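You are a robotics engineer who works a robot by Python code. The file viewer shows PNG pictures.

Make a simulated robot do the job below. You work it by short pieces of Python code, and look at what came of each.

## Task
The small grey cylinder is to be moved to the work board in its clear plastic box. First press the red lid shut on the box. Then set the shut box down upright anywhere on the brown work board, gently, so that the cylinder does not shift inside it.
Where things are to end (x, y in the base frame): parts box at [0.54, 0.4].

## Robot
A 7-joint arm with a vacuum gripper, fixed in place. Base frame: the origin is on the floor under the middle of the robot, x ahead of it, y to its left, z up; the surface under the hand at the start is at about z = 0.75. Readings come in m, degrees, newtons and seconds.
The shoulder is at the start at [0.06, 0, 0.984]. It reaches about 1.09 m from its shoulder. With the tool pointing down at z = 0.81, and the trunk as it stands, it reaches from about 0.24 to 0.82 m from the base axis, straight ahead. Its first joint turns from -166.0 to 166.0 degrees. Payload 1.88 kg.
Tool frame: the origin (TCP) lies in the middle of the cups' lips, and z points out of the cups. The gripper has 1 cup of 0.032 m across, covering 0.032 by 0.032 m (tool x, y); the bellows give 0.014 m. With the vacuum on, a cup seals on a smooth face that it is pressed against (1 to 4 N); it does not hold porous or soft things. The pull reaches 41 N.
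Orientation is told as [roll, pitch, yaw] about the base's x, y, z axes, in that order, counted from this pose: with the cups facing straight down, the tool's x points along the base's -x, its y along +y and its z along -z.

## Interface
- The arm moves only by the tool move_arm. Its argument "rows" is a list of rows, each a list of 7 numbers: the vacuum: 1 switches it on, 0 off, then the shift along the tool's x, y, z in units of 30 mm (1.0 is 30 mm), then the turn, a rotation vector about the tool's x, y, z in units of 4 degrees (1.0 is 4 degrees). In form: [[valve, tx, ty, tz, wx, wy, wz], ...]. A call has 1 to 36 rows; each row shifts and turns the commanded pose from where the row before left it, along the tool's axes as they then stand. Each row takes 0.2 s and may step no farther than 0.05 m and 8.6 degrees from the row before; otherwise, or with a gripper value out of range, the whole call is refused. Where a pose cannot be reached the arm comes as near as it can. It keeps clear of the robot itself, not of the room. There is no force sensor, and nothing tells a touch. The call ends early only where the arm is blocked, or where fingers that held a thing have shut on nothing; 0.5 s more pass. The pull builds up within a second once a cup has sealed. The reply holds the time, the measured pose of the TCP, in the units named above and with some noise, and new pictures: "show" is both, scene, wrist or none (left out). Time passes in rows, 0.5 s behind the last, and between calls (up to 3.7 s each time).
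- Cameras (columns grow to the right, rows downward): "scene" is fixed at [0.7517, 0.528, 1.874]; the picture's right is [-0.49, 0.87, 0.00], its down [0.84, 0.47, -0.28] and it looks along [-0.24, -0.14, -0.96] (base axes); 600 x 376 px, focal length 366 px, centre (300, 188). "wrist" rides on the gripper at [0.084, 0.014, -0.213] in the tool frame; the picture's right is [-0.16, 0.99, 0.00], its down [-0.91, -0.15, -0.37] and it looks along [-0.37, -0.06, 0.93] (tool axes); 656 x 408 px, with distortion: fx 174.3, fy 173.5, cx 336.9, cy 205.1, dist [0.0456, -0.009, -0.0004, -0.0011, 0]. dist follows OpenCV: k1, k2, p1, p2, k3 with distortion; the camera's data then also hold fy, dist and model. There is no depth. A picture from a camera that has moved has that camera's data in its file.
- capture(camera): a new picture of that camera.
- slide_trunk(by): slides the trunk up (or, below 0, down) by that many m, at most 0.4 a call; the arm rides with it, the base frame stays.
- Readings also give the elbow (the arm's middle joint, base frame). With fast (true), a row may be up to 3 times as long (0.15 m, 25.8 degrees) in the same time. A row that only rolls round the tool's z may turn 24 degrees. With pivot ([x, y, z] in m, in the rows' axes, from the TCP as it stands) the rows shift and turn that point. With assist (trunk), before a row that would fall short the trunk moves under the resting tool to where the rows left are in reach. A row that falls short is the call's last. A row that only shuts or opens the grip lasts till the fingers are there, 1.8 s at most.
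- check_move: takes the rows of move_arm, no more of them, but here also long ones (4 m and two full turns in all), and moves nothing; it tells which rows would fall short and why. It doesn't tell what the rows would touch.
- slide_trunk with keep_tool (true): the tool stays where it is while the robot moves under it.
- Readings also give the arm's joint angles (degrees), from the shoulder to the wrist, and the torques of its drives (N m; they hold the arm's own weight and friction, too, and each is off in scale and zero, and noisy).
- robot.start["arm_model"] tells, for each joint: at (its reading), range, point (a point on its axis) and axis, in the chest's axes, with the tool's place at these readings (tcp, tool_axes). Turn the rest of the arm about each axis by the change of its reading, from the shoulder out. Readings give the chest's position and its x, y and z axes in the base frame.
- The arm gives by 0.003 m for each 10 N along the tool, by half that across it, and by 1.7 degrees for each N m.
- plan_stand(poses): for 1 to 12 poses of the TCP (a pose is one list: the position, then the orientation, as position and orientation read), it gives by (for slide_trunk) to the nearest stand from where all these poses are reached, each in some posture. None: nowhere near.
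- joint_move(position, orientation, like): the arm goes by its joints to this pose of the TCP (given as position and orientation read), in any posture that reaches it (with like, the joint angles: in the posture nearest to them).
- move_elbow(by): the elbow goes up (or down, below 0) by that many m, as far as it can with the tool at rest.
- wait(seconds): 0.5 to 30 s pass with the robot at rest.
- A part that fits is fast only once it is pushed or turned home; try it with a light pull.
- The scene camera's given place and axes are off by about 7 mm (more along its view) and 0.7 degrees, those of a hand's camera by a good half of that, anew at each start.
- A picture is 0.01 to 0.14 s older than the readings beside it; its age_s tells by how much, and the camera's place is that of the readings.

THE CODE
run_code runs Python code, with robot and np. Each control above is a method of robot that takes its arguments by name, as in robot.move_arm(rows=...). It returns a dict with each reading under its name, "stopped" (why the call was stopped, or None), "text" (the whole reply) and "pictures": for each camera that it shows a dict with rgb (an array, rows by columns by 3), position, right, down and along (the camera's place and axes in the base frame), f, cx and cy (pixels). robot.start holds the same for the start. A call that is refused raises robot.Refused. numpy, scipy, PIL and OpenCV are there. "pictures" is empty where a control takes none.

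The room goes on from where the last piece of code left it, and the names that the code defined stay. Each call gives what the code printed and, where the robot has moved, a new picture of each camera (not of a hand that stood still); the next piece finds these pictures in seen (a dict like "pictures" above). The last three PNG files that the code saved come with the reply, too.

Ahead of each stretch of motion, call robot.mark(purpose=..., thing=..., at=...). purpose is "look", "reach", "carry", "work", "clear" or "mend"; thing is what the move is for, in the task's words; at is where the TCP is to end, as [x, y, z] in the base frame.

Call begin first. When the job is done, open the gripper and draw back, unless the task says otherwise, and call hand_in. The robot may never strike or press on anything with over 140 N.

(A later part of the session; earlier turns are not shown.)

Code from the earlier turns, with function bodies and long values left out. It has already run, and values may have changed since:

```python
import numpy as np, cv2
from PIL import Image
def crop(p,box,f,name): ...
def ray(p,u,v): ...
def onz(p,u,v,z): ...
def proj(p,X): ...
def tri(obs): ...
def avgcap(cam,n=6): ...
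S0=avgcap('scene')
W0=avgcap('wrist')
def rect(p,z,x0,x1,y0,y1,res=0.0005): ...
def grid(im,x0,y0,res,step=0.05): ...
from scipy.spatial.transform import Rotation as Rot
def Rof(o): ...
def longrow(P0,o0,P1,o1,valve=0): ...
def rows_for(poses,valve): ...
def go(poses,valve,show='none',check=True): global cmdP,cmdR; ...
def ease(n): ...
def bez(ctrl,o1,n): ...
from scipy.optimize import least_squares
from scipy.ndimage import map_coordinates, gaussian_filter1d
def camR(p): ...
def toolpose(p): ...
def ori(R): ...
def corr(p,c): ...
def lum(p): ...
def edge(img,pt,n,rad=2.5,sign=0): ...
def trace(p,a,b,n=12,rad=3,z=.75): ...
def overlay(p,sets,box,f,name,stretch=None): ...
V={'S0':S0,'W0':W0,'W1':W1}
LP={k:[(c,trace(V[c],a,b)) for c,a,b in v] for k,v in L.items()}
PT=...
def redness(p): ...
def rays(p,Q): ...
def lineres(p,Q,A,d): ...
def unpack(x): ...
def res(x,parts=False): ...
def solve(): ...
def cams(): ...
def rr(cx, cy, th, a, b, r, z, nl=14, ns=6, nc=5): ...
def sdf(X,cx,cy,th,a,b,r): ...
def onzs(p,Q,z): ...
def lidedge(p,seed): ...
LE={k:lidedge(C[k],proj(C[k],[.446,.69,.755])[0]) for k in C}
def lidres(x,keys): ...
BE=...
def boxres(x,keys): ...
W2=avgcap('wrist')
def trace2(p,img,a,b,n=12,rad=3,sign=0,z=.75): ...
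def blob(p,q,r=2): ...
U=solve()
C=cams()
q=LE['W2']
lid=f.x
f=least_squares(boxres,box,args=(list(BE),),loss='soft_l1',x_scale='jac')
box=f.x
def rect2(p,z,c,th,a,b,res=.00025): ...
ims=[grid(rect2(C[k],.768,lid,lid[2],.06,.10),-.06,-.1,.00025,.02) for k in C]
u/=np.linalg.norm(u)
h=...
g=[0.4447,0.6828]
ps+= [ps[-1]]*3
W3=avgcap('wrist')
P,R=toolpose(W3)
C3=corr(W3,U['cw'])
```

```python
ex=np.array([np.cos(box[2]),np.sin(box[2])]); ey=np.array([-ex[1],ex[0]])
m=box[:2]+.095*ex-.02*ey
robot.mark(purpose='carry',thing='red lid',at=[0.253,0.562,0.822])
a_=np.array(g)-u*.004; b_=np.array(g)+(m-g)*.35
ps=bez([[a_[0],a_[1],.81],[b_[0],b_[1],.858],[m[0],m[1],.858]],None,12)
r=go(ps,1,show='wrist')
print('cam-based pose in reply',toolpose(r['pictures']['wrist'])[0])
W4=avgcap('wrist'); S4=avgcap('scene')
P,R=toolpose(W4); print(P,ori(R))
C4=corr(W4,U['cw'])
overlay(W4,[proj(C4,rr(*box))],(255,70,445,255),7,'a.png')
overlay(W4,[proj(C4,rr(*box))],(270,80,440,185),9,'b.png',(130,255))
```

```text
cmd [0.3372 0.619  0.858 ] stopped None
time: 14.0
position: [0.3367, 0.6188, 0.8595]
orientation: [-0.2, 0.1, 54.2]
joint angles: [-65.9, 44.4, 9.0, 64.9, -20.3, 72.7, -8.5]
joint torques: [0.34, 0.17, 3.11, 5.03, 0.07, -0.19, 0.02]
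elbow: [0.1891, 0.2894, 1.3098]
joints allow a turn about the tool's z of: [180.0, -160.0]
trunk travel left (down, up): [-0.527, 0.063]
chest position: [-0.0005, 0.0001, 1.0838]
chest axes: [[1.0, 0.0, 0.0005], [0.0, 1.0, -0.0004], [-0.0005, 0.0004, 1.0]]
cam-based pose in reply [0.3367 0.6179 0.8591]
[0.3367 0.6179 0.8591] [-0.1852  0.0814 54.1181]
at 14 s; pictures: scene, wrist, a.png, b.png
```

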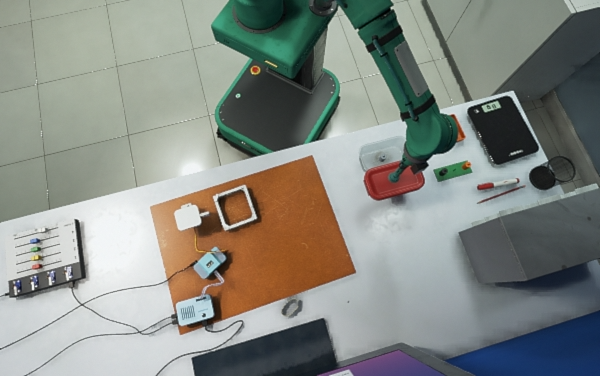

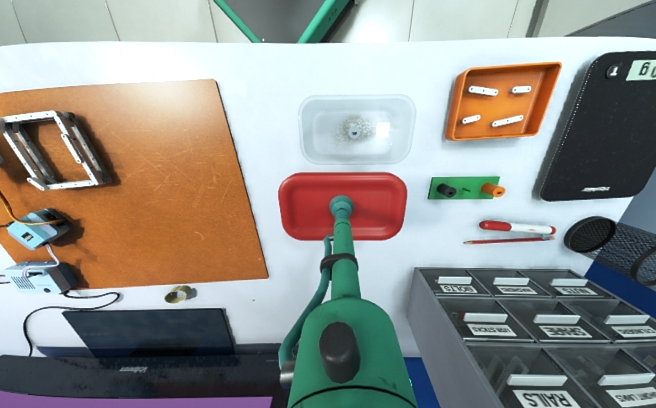

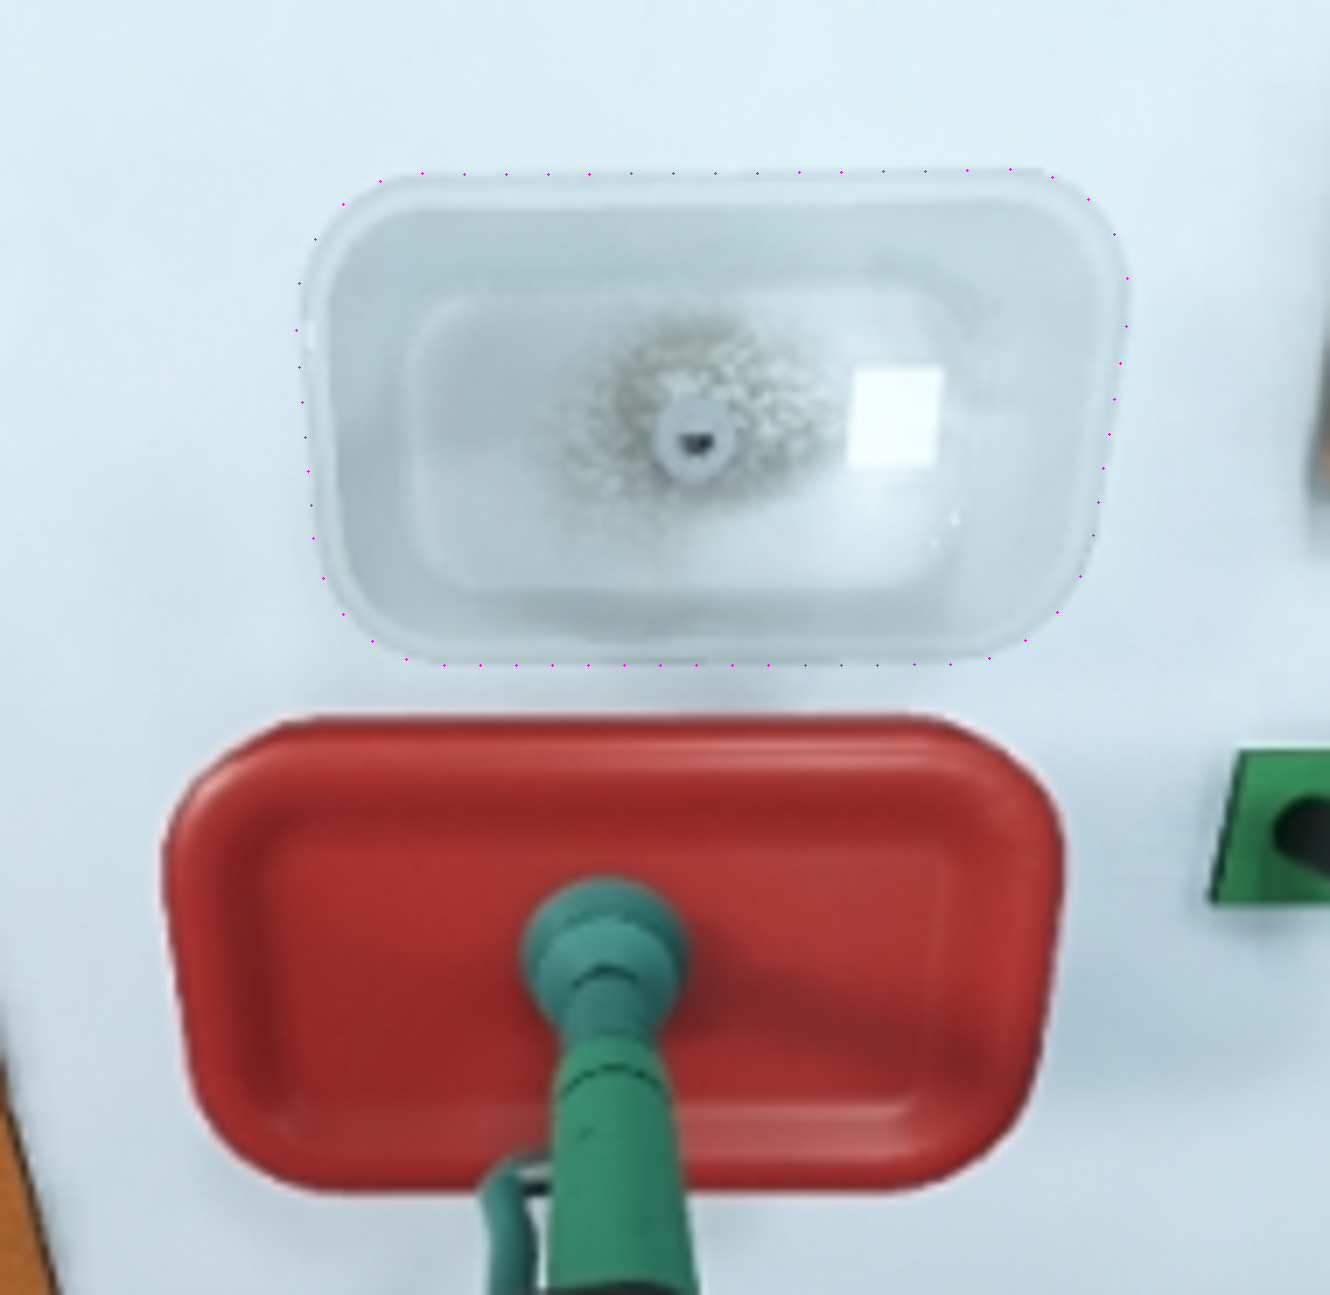

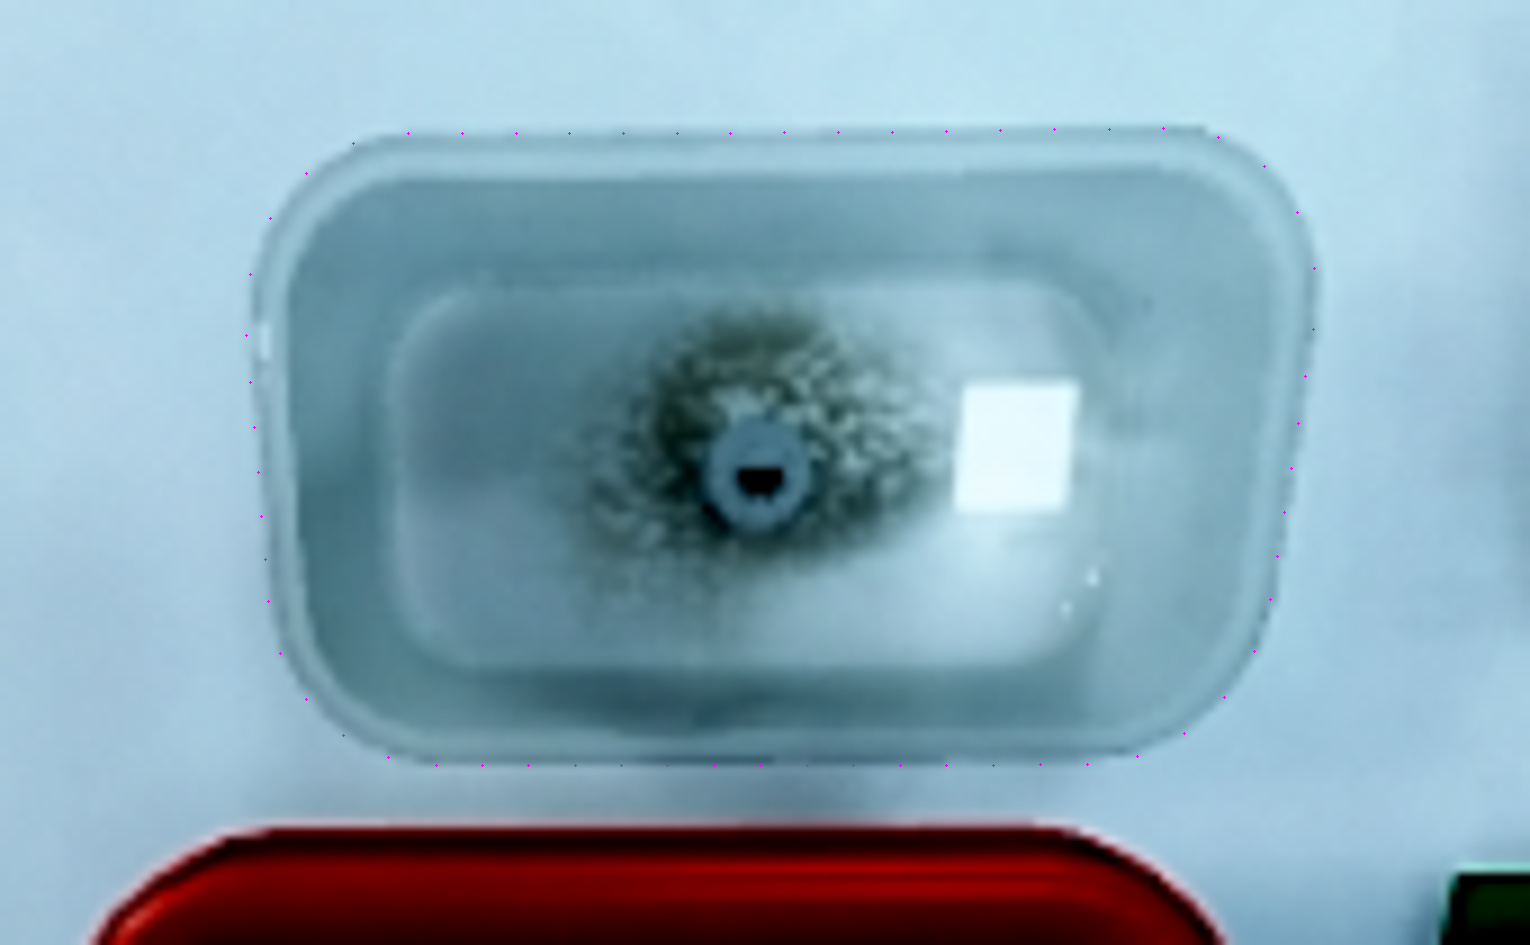

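```python
V['W3']=W3; V['W4']=W4
LP['bfar']+= [('W3',trace(W3,(10,272.5),(250,261))),('W4',trace(W4,(85,288.5),(263,278.5)))]
LP['bright']+=[('W3',trace2(W3,W3['rgbf'][...,0],(181,5),(254,255),sign=1)),('W4',trace2(W4,W4['rgbf'][...,0],(217,86),(267,272),sign=1))]
LP['bnear']+=[('W4',trace(W4,(10,91.5),(208,79)))]
LP['tfront']+=[('W4',trace(W4,(10,44),(235,42.5))),('W4',trace(W4,(380,42),(550,37)))]
C=cams(); names=list(PT)
for k in ('W3','W4'):
    PT['speck'][k]=blob(V[k],proj(C[k],U['pts'][names.index('speck')])[0],3)
    print(k,PT['speck'][k],proj(C[k],U['pts']))
PT['cyl']['W4']=(270+758/9,80+474/9)
U=solve()
def cams():
    C={k:corr(p,U['cw'] if k[0]=='W' else U['cs']) for k,p in V.items()}
    for k,c in zip([k for k in V if k[0]=='W'],U['pv']): C[k]=corr(C[k],c)
    return C
C=cams()
for c,nm in (('W3','a'),('W4','b')):
    overlay(V[c],[np.vstack([q for cc,q in v if cc==c]) for v in LP.values() if any(cc==c for cc,q in v)]+[proj(C[c],U['pts'])],(0,0,656,408),3,nm+'.png')
crop(S4,(345,125,440,210),12,'c.png')
```

```text
W3 (np.float64(236.5603210018351), np.float64(292.6582942006474)) [[550.1276 205.5568]
 [407.71   -33.6124]
 [566.4046 101.6398]
 [647.2538 101.7303]
 [151.46   191.9097]
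 [237.7424 293.0943]]
W4 (np.float64(253.69480330579805), np.float64(300.34196715678326)) [[463.4063 242.4214]
 [353.9527 133.1042]
 [450.2576 192.1284]
 [498.7147 191.9239]
 [201.3226 234.6764]
 [254.0231 300.2298]]
cw [ 0.0088 -0.0049 -0.0004 -0.0051 -0.0008 -0.0081] +- [0.0015 0.0013 0.002  0.0003 0.0006 0.0014]
cs [-0.0034  0.0123 -0.0021 -0.0052  0.0017 -0.0028] +- [0.0014 0.0015 0.0021 0.0017 0.0016 0.0022]
zt 0.7471 +- 0.002
zb 0.754 +- 0.0016
tl [0.7839 0.4608] +- [0.0022 0.0007]
bd [ 0.8385  0.5054  0.903  -0.0207 -0.5601] +- [0.0023 0.0007 0.001  0.0016 0.0021]
fl [ 0.1616 -0.368   0.3197 -0.3196] +- [0.0029 0.0021 0.0009 0.0009]
rc 0.0161 +- 0.0003
pts [[0.2409 0.8954 0.751 ]
 [0.2559 0.5662 0.7818]
 [0.2056 0.7546 0.7845]
 [0.1494 0.8115 0.7843]
 [0.6201 0.4842 0.7533]
 [0.7048 0.6747 0.7499]] +- 
pv [[-0.0002  0.0001  0.0002  0.0002 -0.0001  0.0001]
 [ 0.0009 -0.0002  0.0001 -0.0004 -0.0003 -0.0004]
 [-0.0002 -0.0005 -0.0001 -0.0004  0.0001 -0.    ]
 [-0.0003  0.0005 -0.0001  0.0006  0.0002  0.0001]
 [ 0.0002  0.0002 -0.      0.     -0.      0.0001]] +- 
{'prior': 0.84, 'pv': 0.54, 'tfront': 0.23, 'bnear': 0.17, 'bright': 0.27, 'bfar': 0.16, 'bleft': 0.15, 'floor': 1.07, 'pts': 0.43, 'cup': 0.16, 'tube': 0.61, 'cupS': 0.47}
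at 14 s; pictures: a.png, b.png, c.png
```

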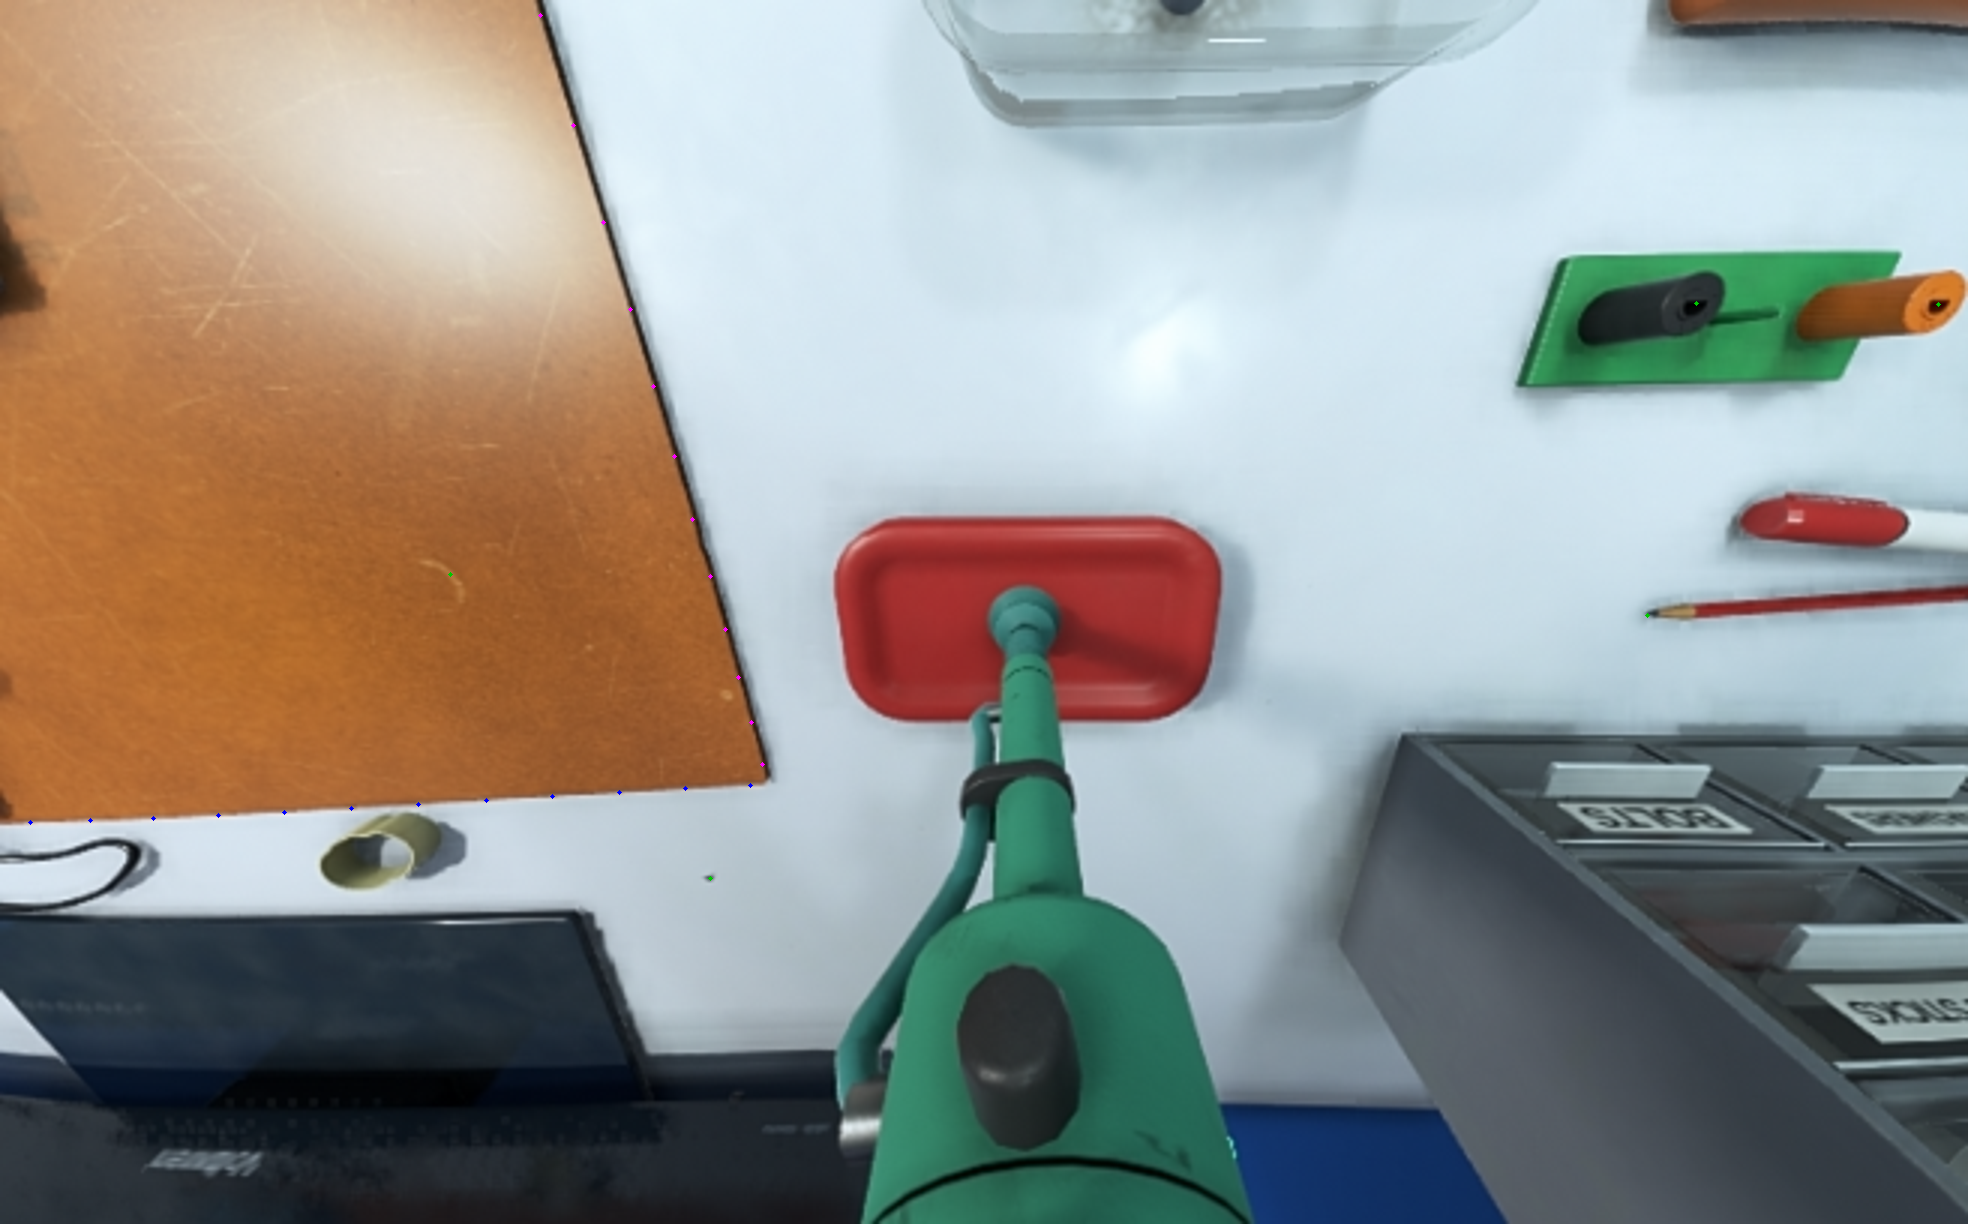

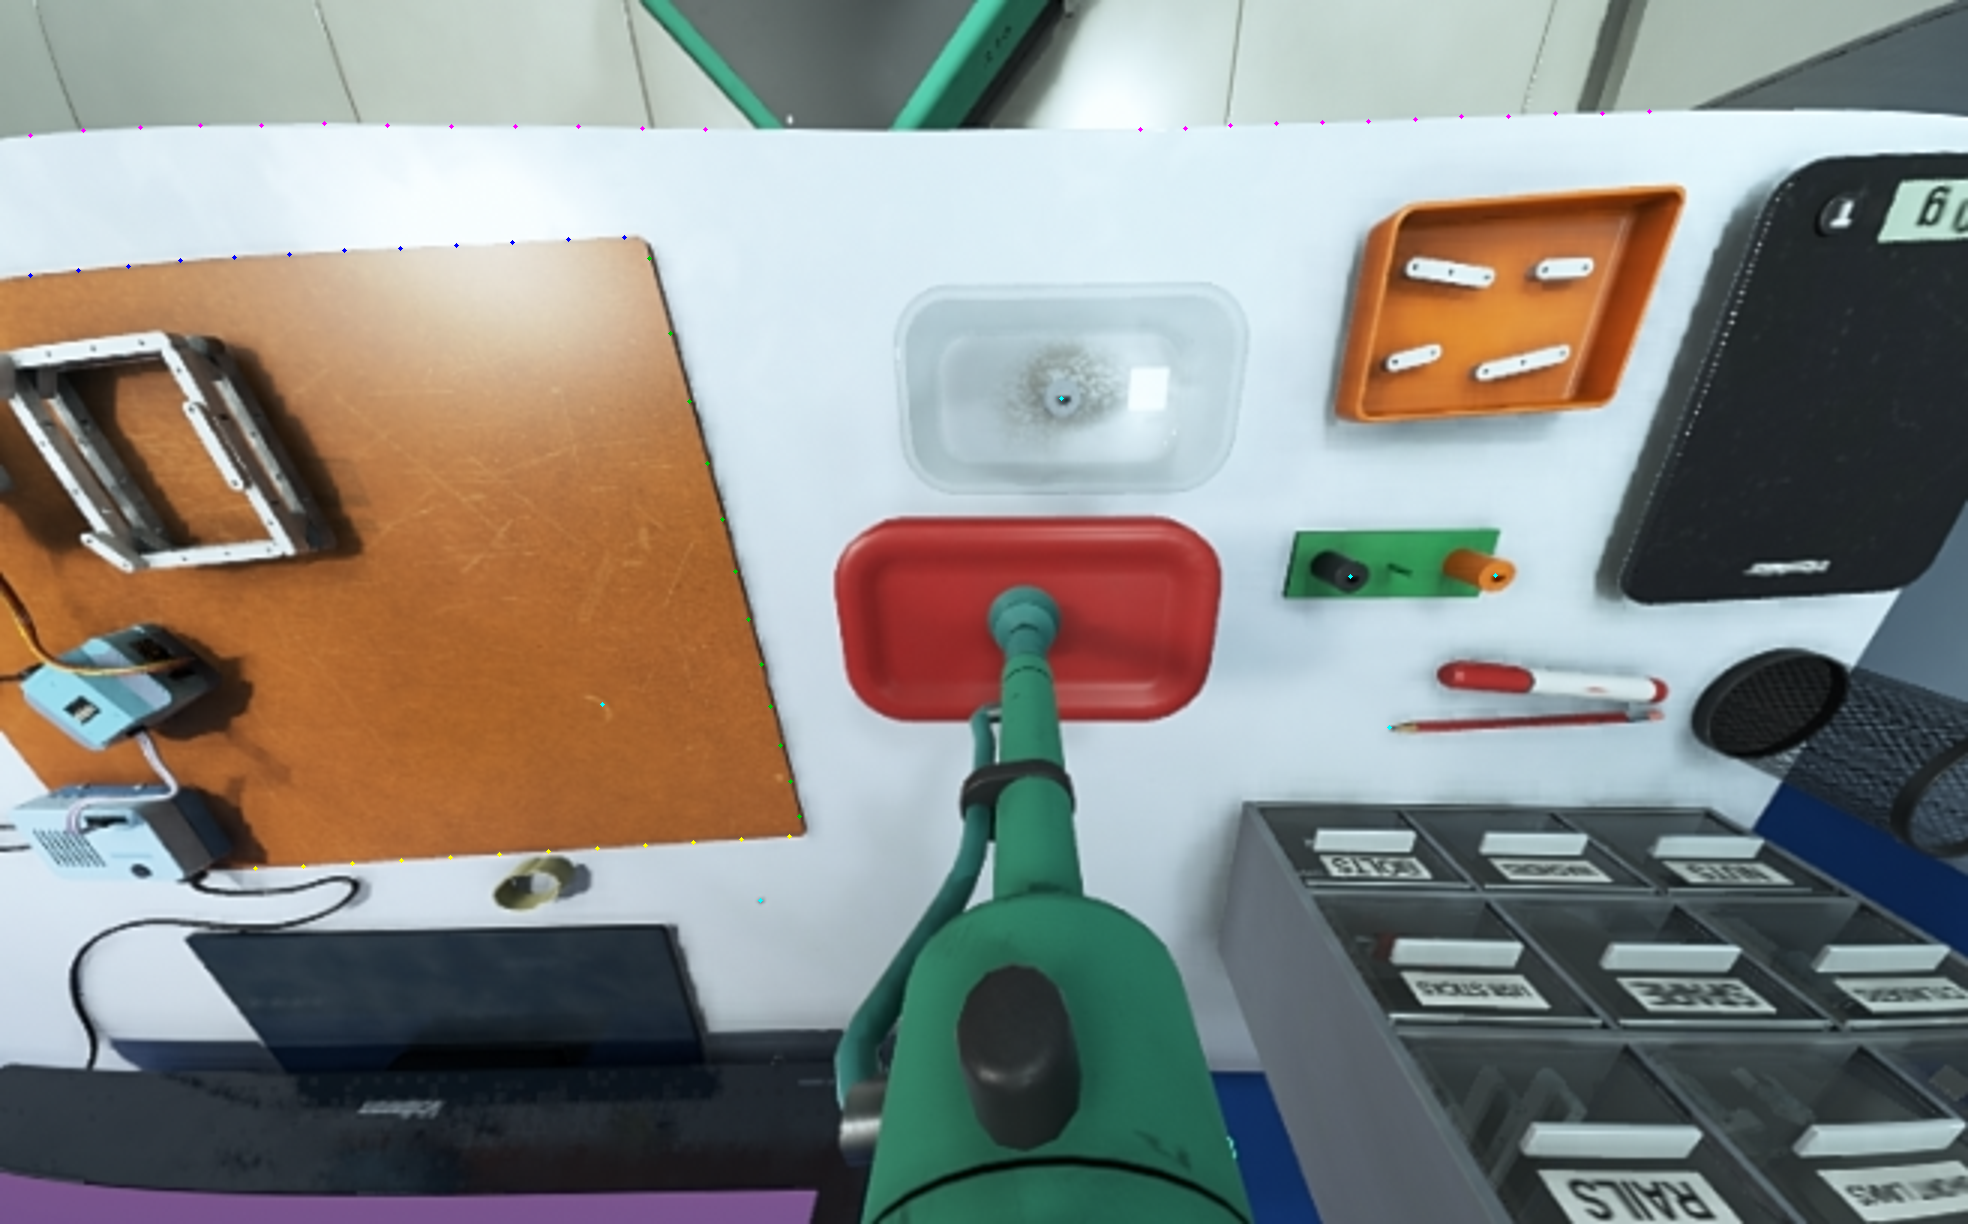

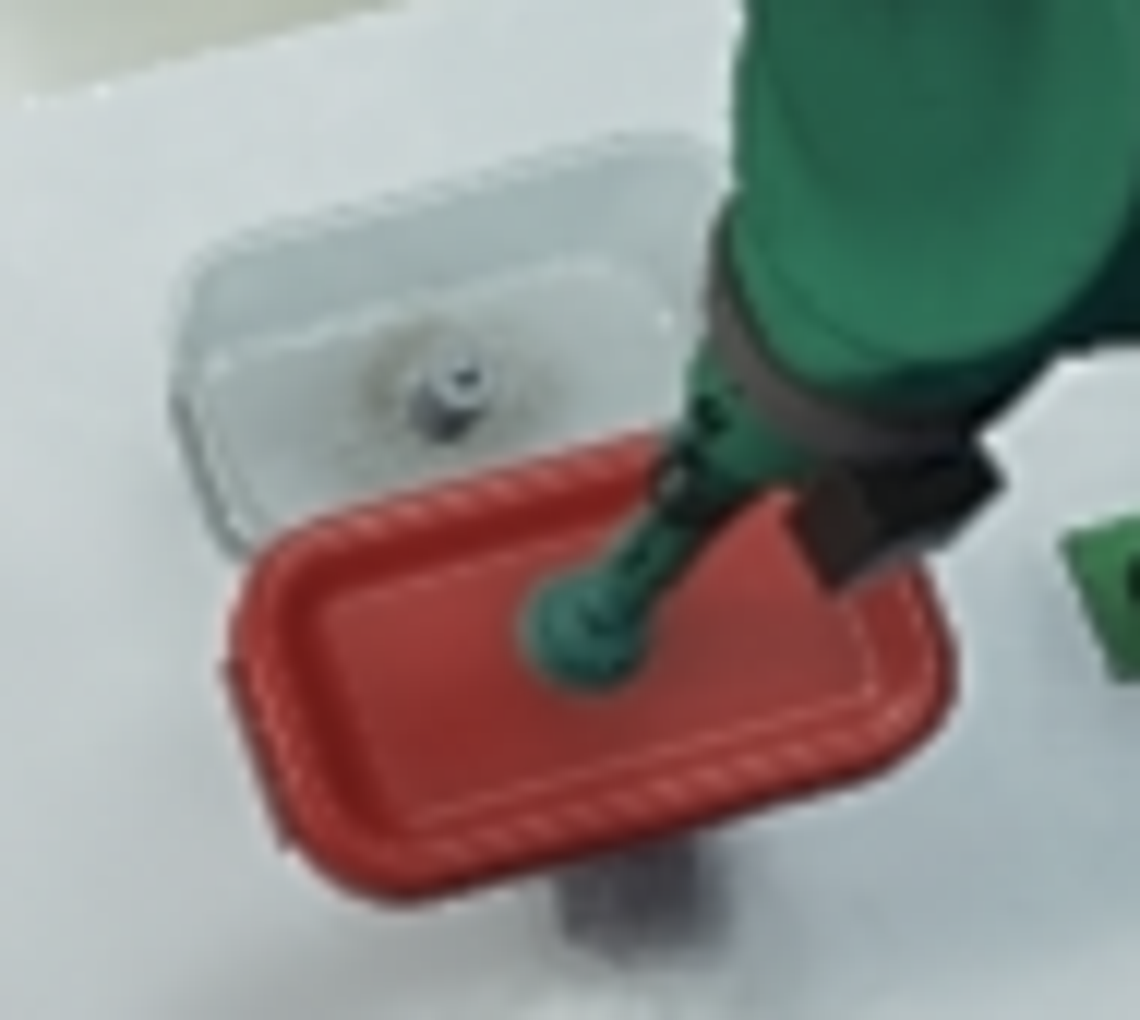

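```python
def ridge(img,pt,n,rad=1.8):
    t=np.arange(-rad-2,rad+2.01,.1); q=pt[None]+t[:,None]*n[None]; tg=np.array([-n[1],n[0]])
    v=np.mean([map_coordinates(img,[(q+a*tg)[:,1]-.5,(q+a*tg)[:,0]-.5],order=1,mode='nearest') for a in np.linspace(-1.5,1.5,7)],0)
    g=np.gradient(np.gradient(gaussian_filter1d(v,6,mode='nearest')))*100; g[np.abs(t)>rad]=-1e9; i=np.argmax(g); return pt+t[i]*n,g[i],abs(t[i])<rad-.15
def normals(p,x):
    a=proj(p,rr(*x)); y=np.array(x); y[3:6]+=.0005; 
    tg=np.roll(a,-1,0)-np.roll(a,1,0); tg/=np.linalg.norm(tg,axis=1)[:,None]; n=np.c_[-tg[:,1],tg[:,0]]
    sg=np.sign(((proj(p,rr(*y))-a)*n).sum(1)); return a,n*sg[:,None]
def rimpts(p,x,thr=2.5):
    img=lum(p); out=[]
    for q,n in zip(*normals(p,x)):
        if not(3<q[0]<652 and 3<q[1]<404): continue
        w=p['rgbf'][int(q[1])-3:int(q[1])+4,int(q[0])-3:int(q[0])+4]
        if (w[...,0]-w[...,1]).max()>20 or w[...,0].min()<100: continue
        e,g,ok=ridge(img,q,n)
        if ok and g>thr: out.append(e)
    return np.array(out)
BE={k:rimpts(C[k],box) for k in ('W0','W1','W2','W3','W4')}
for keys in (['W0','W1','W4'],['W2','W4'],list(BE)):
    f=least_squares(boxres,box,args=(keys,),loss='soft_l1',f_scale=.3,x_scale='jac'); print(keys,f.x,np.degrees(f.x[2]),np.std(f.fun))
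box=f.x
f=least_squares(lambda y:boxres(np.r_[y,box[6]],['W4']),box[:6],loss='soft_l1',f_scale=.3,x_scale='jac'); print('W4 only',f.x,np.degrees(f.x[2]),np.std(f.fun))
# lid: shape from all views, pose on table and pose in hand
for k in ('W3','W4'):
    q=lidedge(C[k],(310,205)); LE[k]=q[~((q[:,0]>319)&(q[:,0]<358)&(q[:,1]>190))]
CS4=corr(S4,U['cs']); q=lidedge(CS4,(378,182)); LS4=q[~((q[:,0]>385)&(q[:,0]<423)&(q[:,1]<184)&(q[:,1]>166))&~((q[:,0]>398)&(q[:,1]<172))]
def sil(p,Q,pose,sh,T=None):
    d=rays(p,Q); o=p['position']
    if T is not None: d=d@T[1]; o=T[1].T@(o-T[0])
    a,b,r_,z0,z1,rho,bias=sh; best=None
    for ins,z in [(0,z0)]+[(rho*(1-np.cos(t)),z1+rho*np.sin(t)) for t in np.radians([0,15,30,45,60])]:
        k=(z-o[2])/d[:,2:]; X=o+d*k; v=sdf(X,*pose,a,b,r_)+ins-bias*(k[:,0]*(rays(p,Q)@p['along']))/p['f']; best=v if best is None else np.minimum(best,v)
    return best/.001
P4,R4=toolpose(W4); P3,R3=toolpose(W3)
Rl=R4@R3.T   # lid was level at W3
T3=(np.array([0,0,P3[2]]),np.eye(3)); T4=(P4,Rl)
def notab(p,Q,c,z):
    X=onzs(p,Q,z)[:,:2]-c; return Q[~((X@ey<-.075)&(np.abs(X@ex+.004)<.036))]
LT={k:(notab(C[k],LE[k],lid[:2],.768) if k in('S0','W0','W1') else LE[k]) for k in ('S0','W0','W1','W2','W3')}
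LS4=notab(CS4,LS4,P4[:2],P4[2])
def lres(x):
    sh=x[6:]
    return np.concatenate([sil(C[k],LT[k],x[:3],sh,T3)*(.5 if k in('S0','W0') else 1) for k in LT]+[sil(corr(W4,U['cw']),LE['W4'],x[3:6],sh,T4),.5*sil(CS4,LS4,x[3:6],sh,T4),[(sh[5]-.005)/.002,sh[6]/.2]])
f=least_squares(lres,np.r_[lid[:3],.003,.004,lid[2],.049,.085,.03,-.011,0,.005,0],loss='soft_l1',f_scale=.4,x_scale='jac'); LX=f.x
print('table pose',LX[:3],'rel',LX[:2]-P3[:2],'hand',LX[3:6],np.degrees(LX[[2,5]]),'shape',LX[6:],np.std(f.fun))
print('offset local',LX[3:5]@ex,LX[3:5]@ey)
f2=least_squares(lambda y:sil(CS4,LS4,y,LX[6:],T4),LX[3:6],loss='soft_l1',f_scale=.4,x_scale='jac'); print('scene only',f2.x,np.degrees(f2.x[2]))
X=onzs(corr(W4,U['cw']),[(370,191.1),(370,227.6)],P4[2])[:,:2]-P4[:2]; print('floor edges',X@ex)
overlay(W4,[BE['W4'],proj(C['W4'],rr(*box)),LE['W4']],(255,70,445,255),7,'a.png')
```

```text
['W0', 'W1', 'W4'] [0.2552 0.5668 0.7823 0.0449 0.0808 0.0262 0.8065] 44.82484108571249 0.5813150861573808
['W2', 'W4'] [0.255  0.5668 0.784  0.0449 0.0812 0.0265 0.806 ] 44.921889904438814 0.4222434980826911
['W0', 'W1', 'W2', 'W3', 'W4'] [0.2552 0.5668 0.7826 0.0449 0.081  0.0263 0.8062] 44.84041640177405 0.595165774264278
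W4 only [0.2549 0.5669 0.7847 0.0449 0.081  0.0265] 44.9588110410011 0.1764970629509364
table pose [0.4464 0.6862 0.785 ] rel [0.0018 0.005 ] hand [0.0019 0.0037 0.7873] [44.9749 45.1101] shape [ 0.0488  0.0848  0.0306 -0.0097  0.0009  0.0065  0.0304] 0.37720932901089915
offset local 0.003953825365863141 0.001332682914511895
scene only [0.002  0.0036 0.7876] 45.12854666371938
floor edges [-0.0219  0.0327]
at 14 s; pictures: a.png
```

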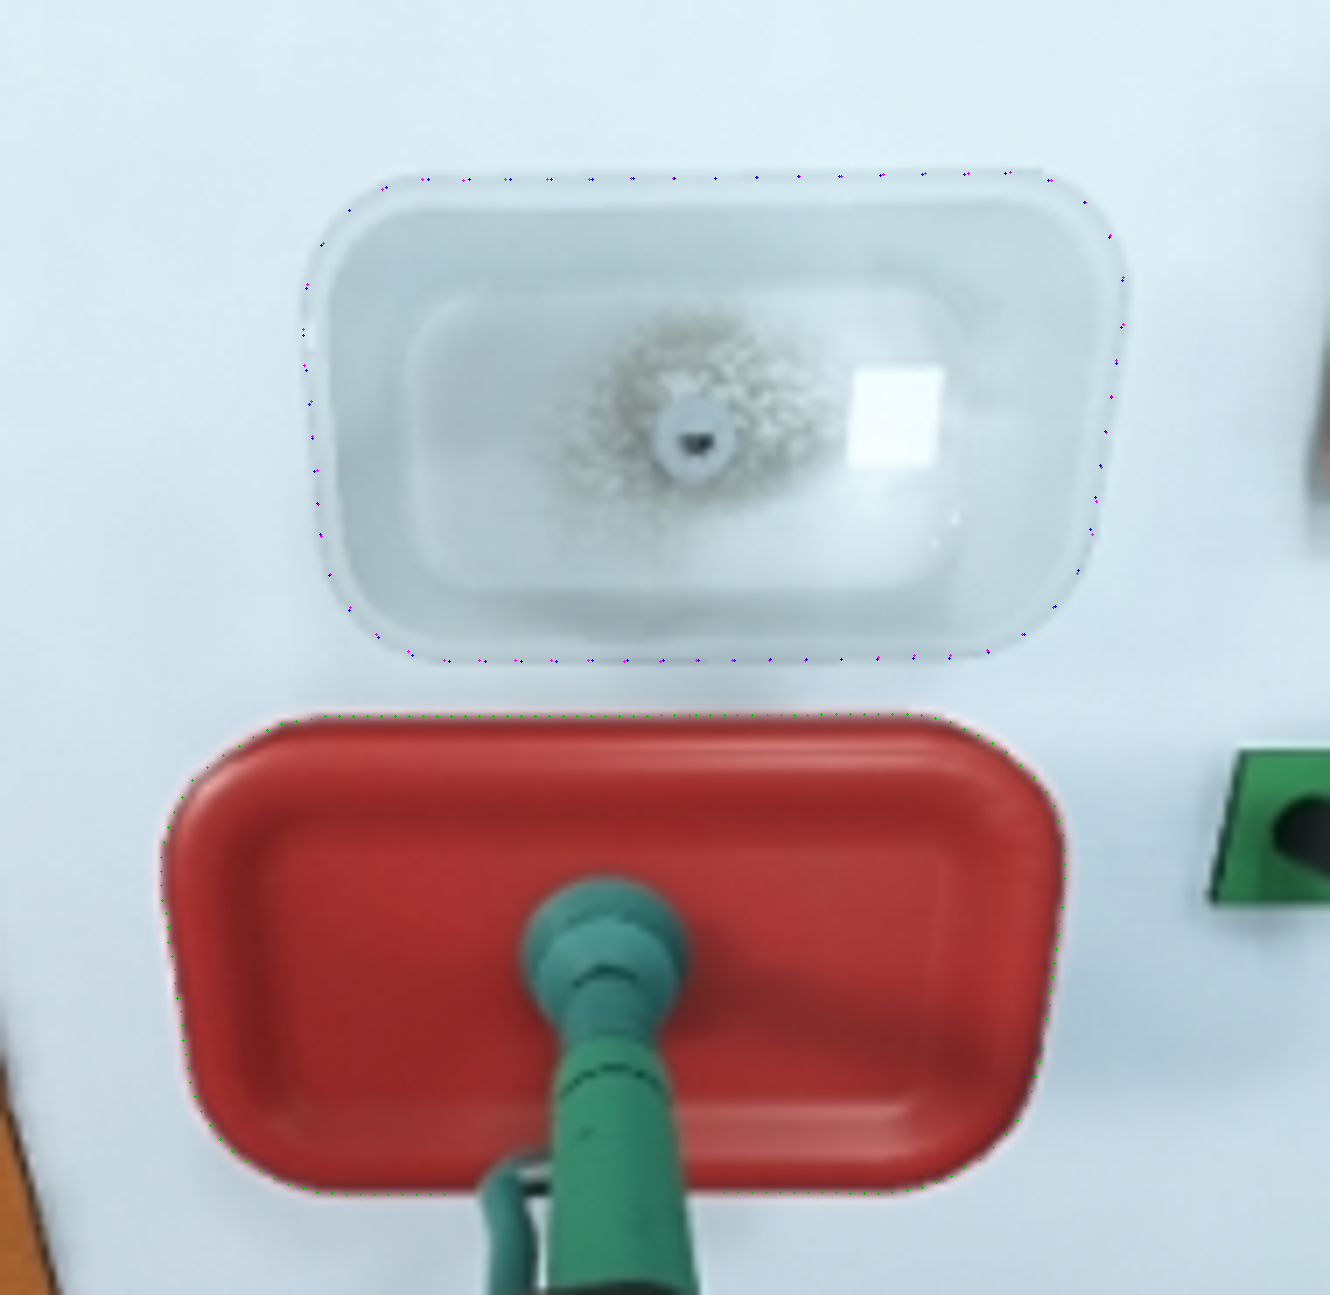

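```python
tgt=np.array([0.2529,0.5630]); c_=tgt+[.0004,.0009]
robot.mark(purpose='carry',thing='red lid',at=[0.253,0.563,0.815])
r=go(bez([[c_[0]+.015,c_[1]+.01,.857],[c_[0],c_[1],.85],[c_[0],c_[1],.836]],[0,0,53.95],9),1,show='wrist')
print('cam-based pose in reply',toolpose(r['pictures']['wrist'])[0])
W5=avgcap('wrist'); S5=avgcap('scene')
def look(W,S):
    P,R=toolpose(W); print('tool',P,ori(R)); Cw=corr(W,U['cw'])
    Q=rimpts(Cw,box); 
    if len(Q)>8:
        f=least_squares(lambda y:np.r_[sdf(onzs(Cw,Q,box[6]),*y,*box[3:6])/.001,(y-box[:3])*[20,20,3]],box[:3],loss='soft_l1',f_scale=.3,x_scale='jac'); print('rim',len(Q),f.x,np.degrees(f.x[2]),np.std(f.fun))
    q=lidedge(Cw,(310,205)); q=q[~((q[:,0]>319)&(q[:,0]<358)&(q[:,1]>190))]
    f=least_squares(lambda y:sil(Cw,q,y,LX[6:],(P,R@R3.T)),LX[3:6],loss='soft_l1',f_scale=.4,x_scale='jac')
    print('lid in hand',f.x,np.std(f.fun),'lid centre',P+R@R3.T@np.r_[f.x[:2],-.01],'yaw',np.degrees(f.x[2])+ori(R)[2]-ori(R3)[2])
    overlay(W,[Q,proj(Cw,rr(*box))],(265,145,425,255),9,'a.png')
    overlay(W,[],(265,145,425,215),9,'b.png',(100,255))
    overlay(S,[proj(corr(S,U['cs']),rr(*box))],(345,115,430,185),12,'c.png')
look(W5,S5)
```

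```text
cmd [0.2533 0.5639 0.836 ] stopped None
time: 16.3
position: [0.2511, 0.5631, 0.8375]
orientation: [-0.2, 0.0, 54.2]
joint angles: [-71.3, 30.8, 17.0, 81.9, -15.8, 58.8, 1.4]
joint torques: [0.41, 1.01, 2.5, 4.29, -0.05, -0.01, 0.0]
elbow: [0.1475, 0.2574, 1.3577]
joints allow a turn about the tool's z of: [170.0, -170.0]
trunk travel left (down, up): [-0.527, 0.063]
chest position: [-0.0005, 0.0, 1.0838]
chest axes: [[1.0, 0.0, 0.0006], [0.0, 1.0, -0.0003], [-0.0006, 0.0003, 1.0]]
cam-based pose in reply [0.2514 0.5628 0.8379]
tool [0.2514 0.5628 0.8379] [-0.1625  0.0335 54.1054]
lid in hand [0.0018 0.0037 0.7859] 0.1810939186343561 lid centre [0.2532 0.5664 0.8279] yaw 44.83022620079787
at 16 s; pictures: scene, wrist, a.png, b.png, c.png
```

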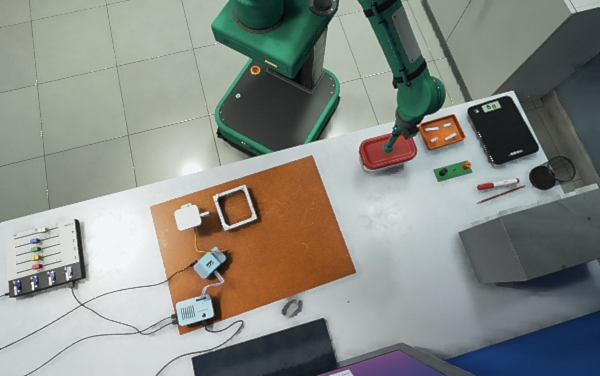

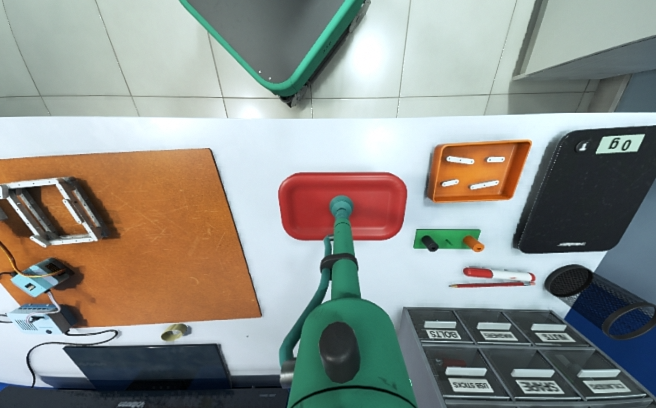

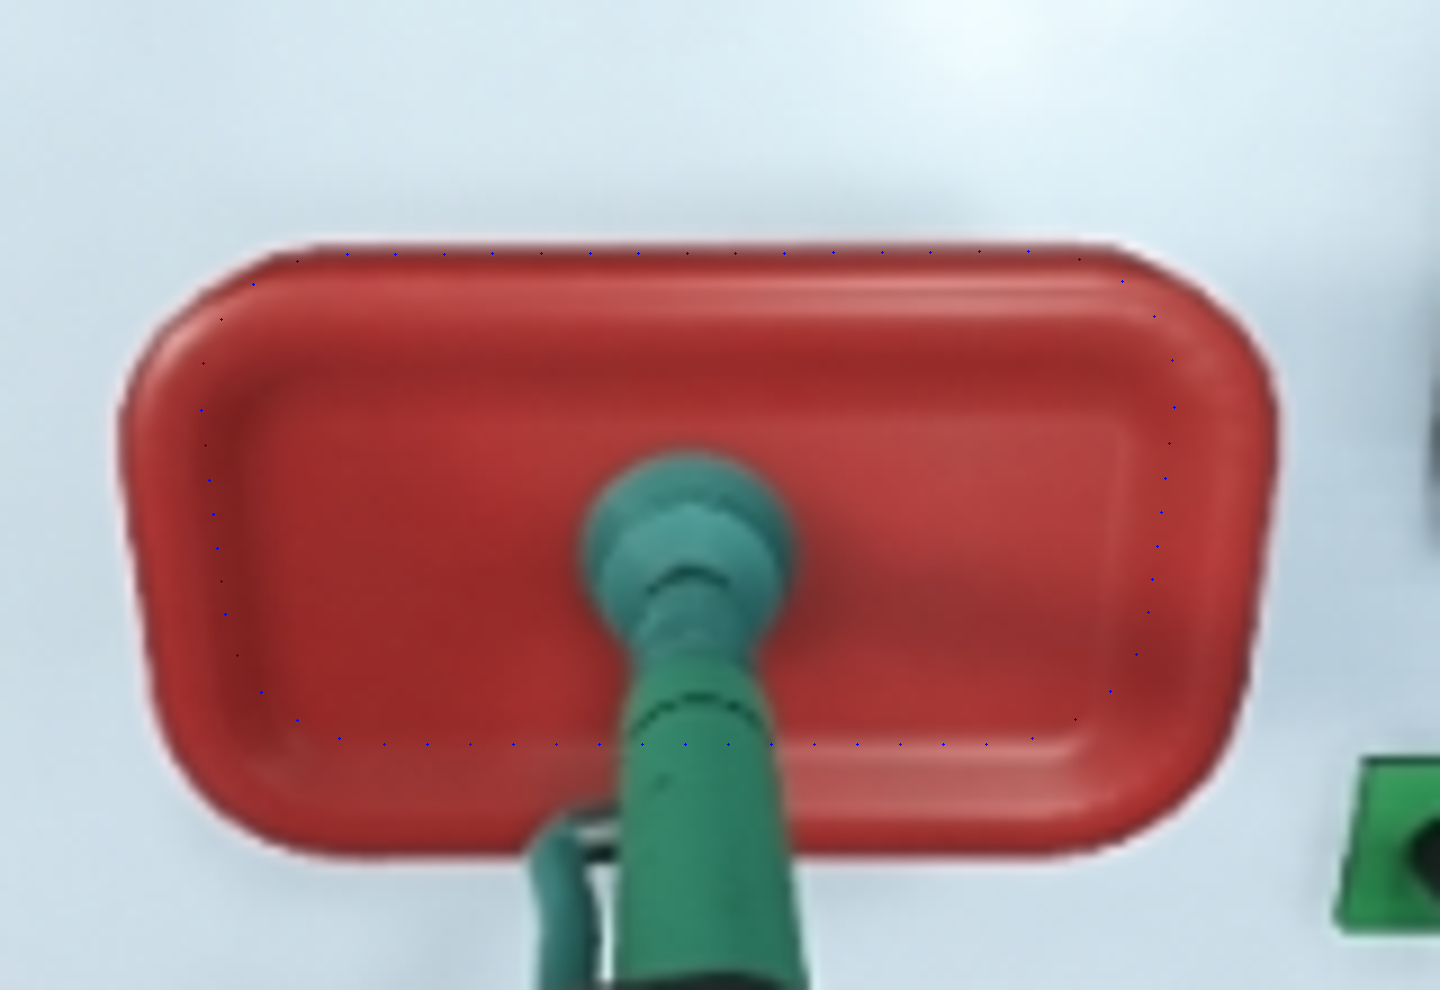

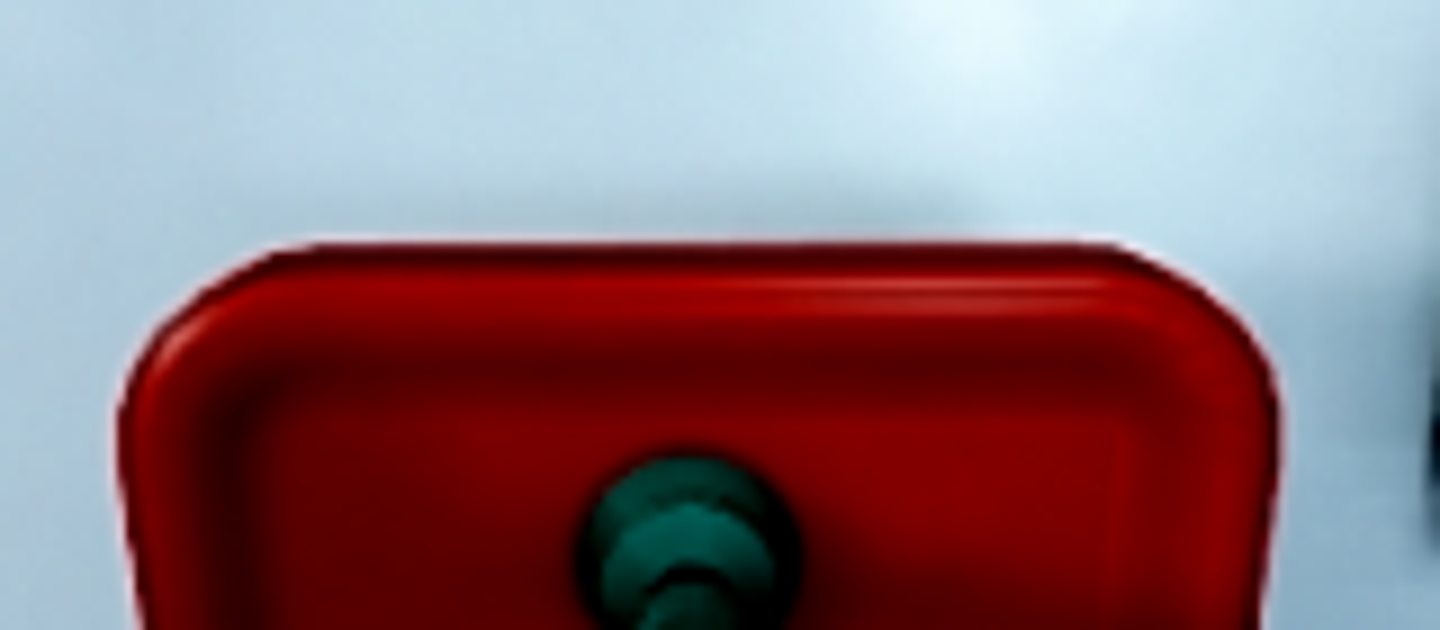

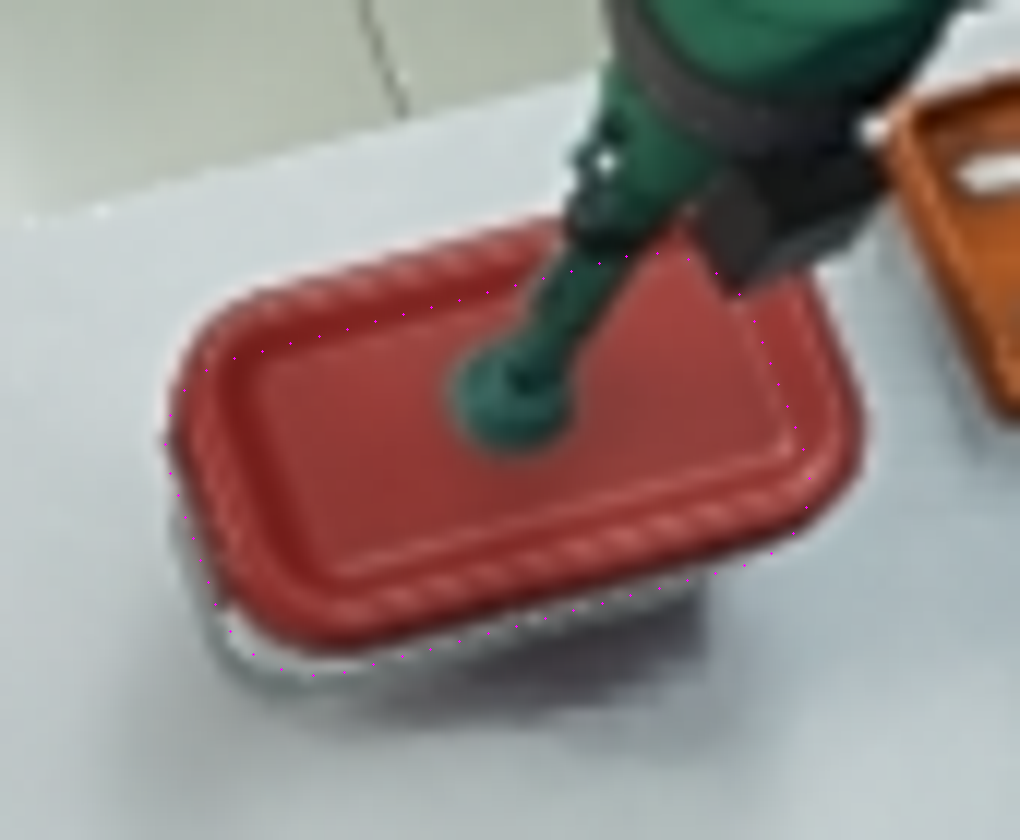

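```python
from scipy.ndimage import gaussian_filter
def patch(p,X,half=.018,res=.0005):
    xs=np.arange(-half,half,res)+res/2; A,B=np.meshgrid(xs+X[0],xs+X[1],indexing='ij')
    uv=proj(p,np.c_[A.ravel(),B.ravel(),np.full(A.size,X[2])])-.5
    return map_coordinates(lum(p),[uv[:,1],uv[:,0]],order=3,mode='nearest').reshape(A.shape).astype(np.float32)
C4=C['W4']
marks=[onz(C4,u_/3,v_/3,z) for u_,v_,z in [(645,238,.7535),(805,833,.7535),(1450,272,.754),(1412,358,.754),(1523,363,.754),(1564,268,.754),(1290,595,.752),(1297,533,.752),(1400,728,.752),(760,901,.75),(602,704,.7535),(470,470,.7535),(640,530,.7535),(490,560,.7535)]]
def relpose(W,verbose=True):
    Cw=corr(W,U['cw']); obs=[]
    for X in marks:
        a,b=patch(C4,X),patch(Cw,X)
        try:
            cc,M=cv2.findTransformECC(a,b,np.eye(2,3,dtype=np.float32),cv2.MOTION_TRANSLATION,(3,100,1e-6),None,5)
        except cv2.error: continue
        d=np.array([M[1,2],M[0,2],0])*.0005
        if verbose: print(X,round(cc,2),(d[:2]*1000).round(1))
        if cc>.7: obs.append((X,proj(Cw,X+d)[0]))
    f=least_squares(lambda c:np.r_[np.concatenate([proj(corr(Cw,c),X)[0]-q for X,q in obs])/.25,c[:3]/.002,c[3:]/.002],np.zeros(6),loss='soft_l1')
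    Cn=corr(Cw,f.x); P,R=toolpose(W); Pn=Cn['position']+camR(Cn)@camR(Cw).T@(P-Cw['position'])
    print('tcp by readings',P,'by marks',Pn,'rms',np.std(f.fun[:-6])*.25,'rot',Rot.from_matrix(camR(Cn)@camR(Cw).T).as_rotvec(degrees=True)); return Pn
relpose(W5)
def scenelid(S,W):
    Cs=corr(S,U['cs']); P,R=toolpose(W); q=lidedge(Cs,proj(Cs,P-np.r_[ey,0]*.045)[0]); T=(P,R@R3.T)
    q=notab(Cs,q,P[:2],P[2]); q=q[np.abs(sil(Cs,q,LX[3:6],LX[6:],T))<3]
    f=least_squares(lambda y:sil(Cs,q,y,LX[6:],T),LX[3:6],loss='soft_l1',f_scale=.4,x_scale='jac'); print('scene lid',f.x,'centre',P+R@R3.T@np.r_[f.x[:2],-.01],len(q),np.std(f.fun))
scenelid(S5,W5)
```

```text
[0.3529 0.363  0.7535] 0.97 [ 0.3 -1.4]
[0.6169 0.6556 0.7535] 0.99 [1.8 0.3]
[0.0751 0.6675 0.754 ] 0.97 [1.4 1.8]
[0.1081 0.6898 0.754 ] 0.95 [1.7 1.6]
[0.0692 0.7344 0.754 ] 0.97 [1.6 2. ]
[0.0355 0.707  0.754 ] 0.93 [1.4 1.7]
[0.2315 0.7607 0.752 ] 0.97 [0.2 0.8]
[0.2049 0.7291 0.752 ] 0.96 [-1.1  0. ]
[0.2362 0.8998 0.752 ] 0.96 [0.6 1. ]
[0.7055 0.6742 0.75  ] 0.82 [ 2.4 -0. ]
[0.6202 0.4838 0.7535] 0.96 [ 2.  -0.4]
[0.5275 0.3507 0.7535] 0.64 [ 1.4 -0.9]
[0.4908 0.4374 0.7535] 0.73 [ 1.5 -0.6]
[0.5726 0.383  0.7535] 0.93 [ 1.8 -0.9]
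tcp by readings [0.2514 0.5628 0.8379] by marks [0.2508 0.5619 0.8373] rms 0.3824016531629573 rot [0.1221 0.0595 0.1722]
scene lid [0.0027 0.0038 0.7929] centre [0.2541 0.5666 0.8279] 49 0.4510962039190253
at 16 s; pictures: none, as the robot has not moved
```

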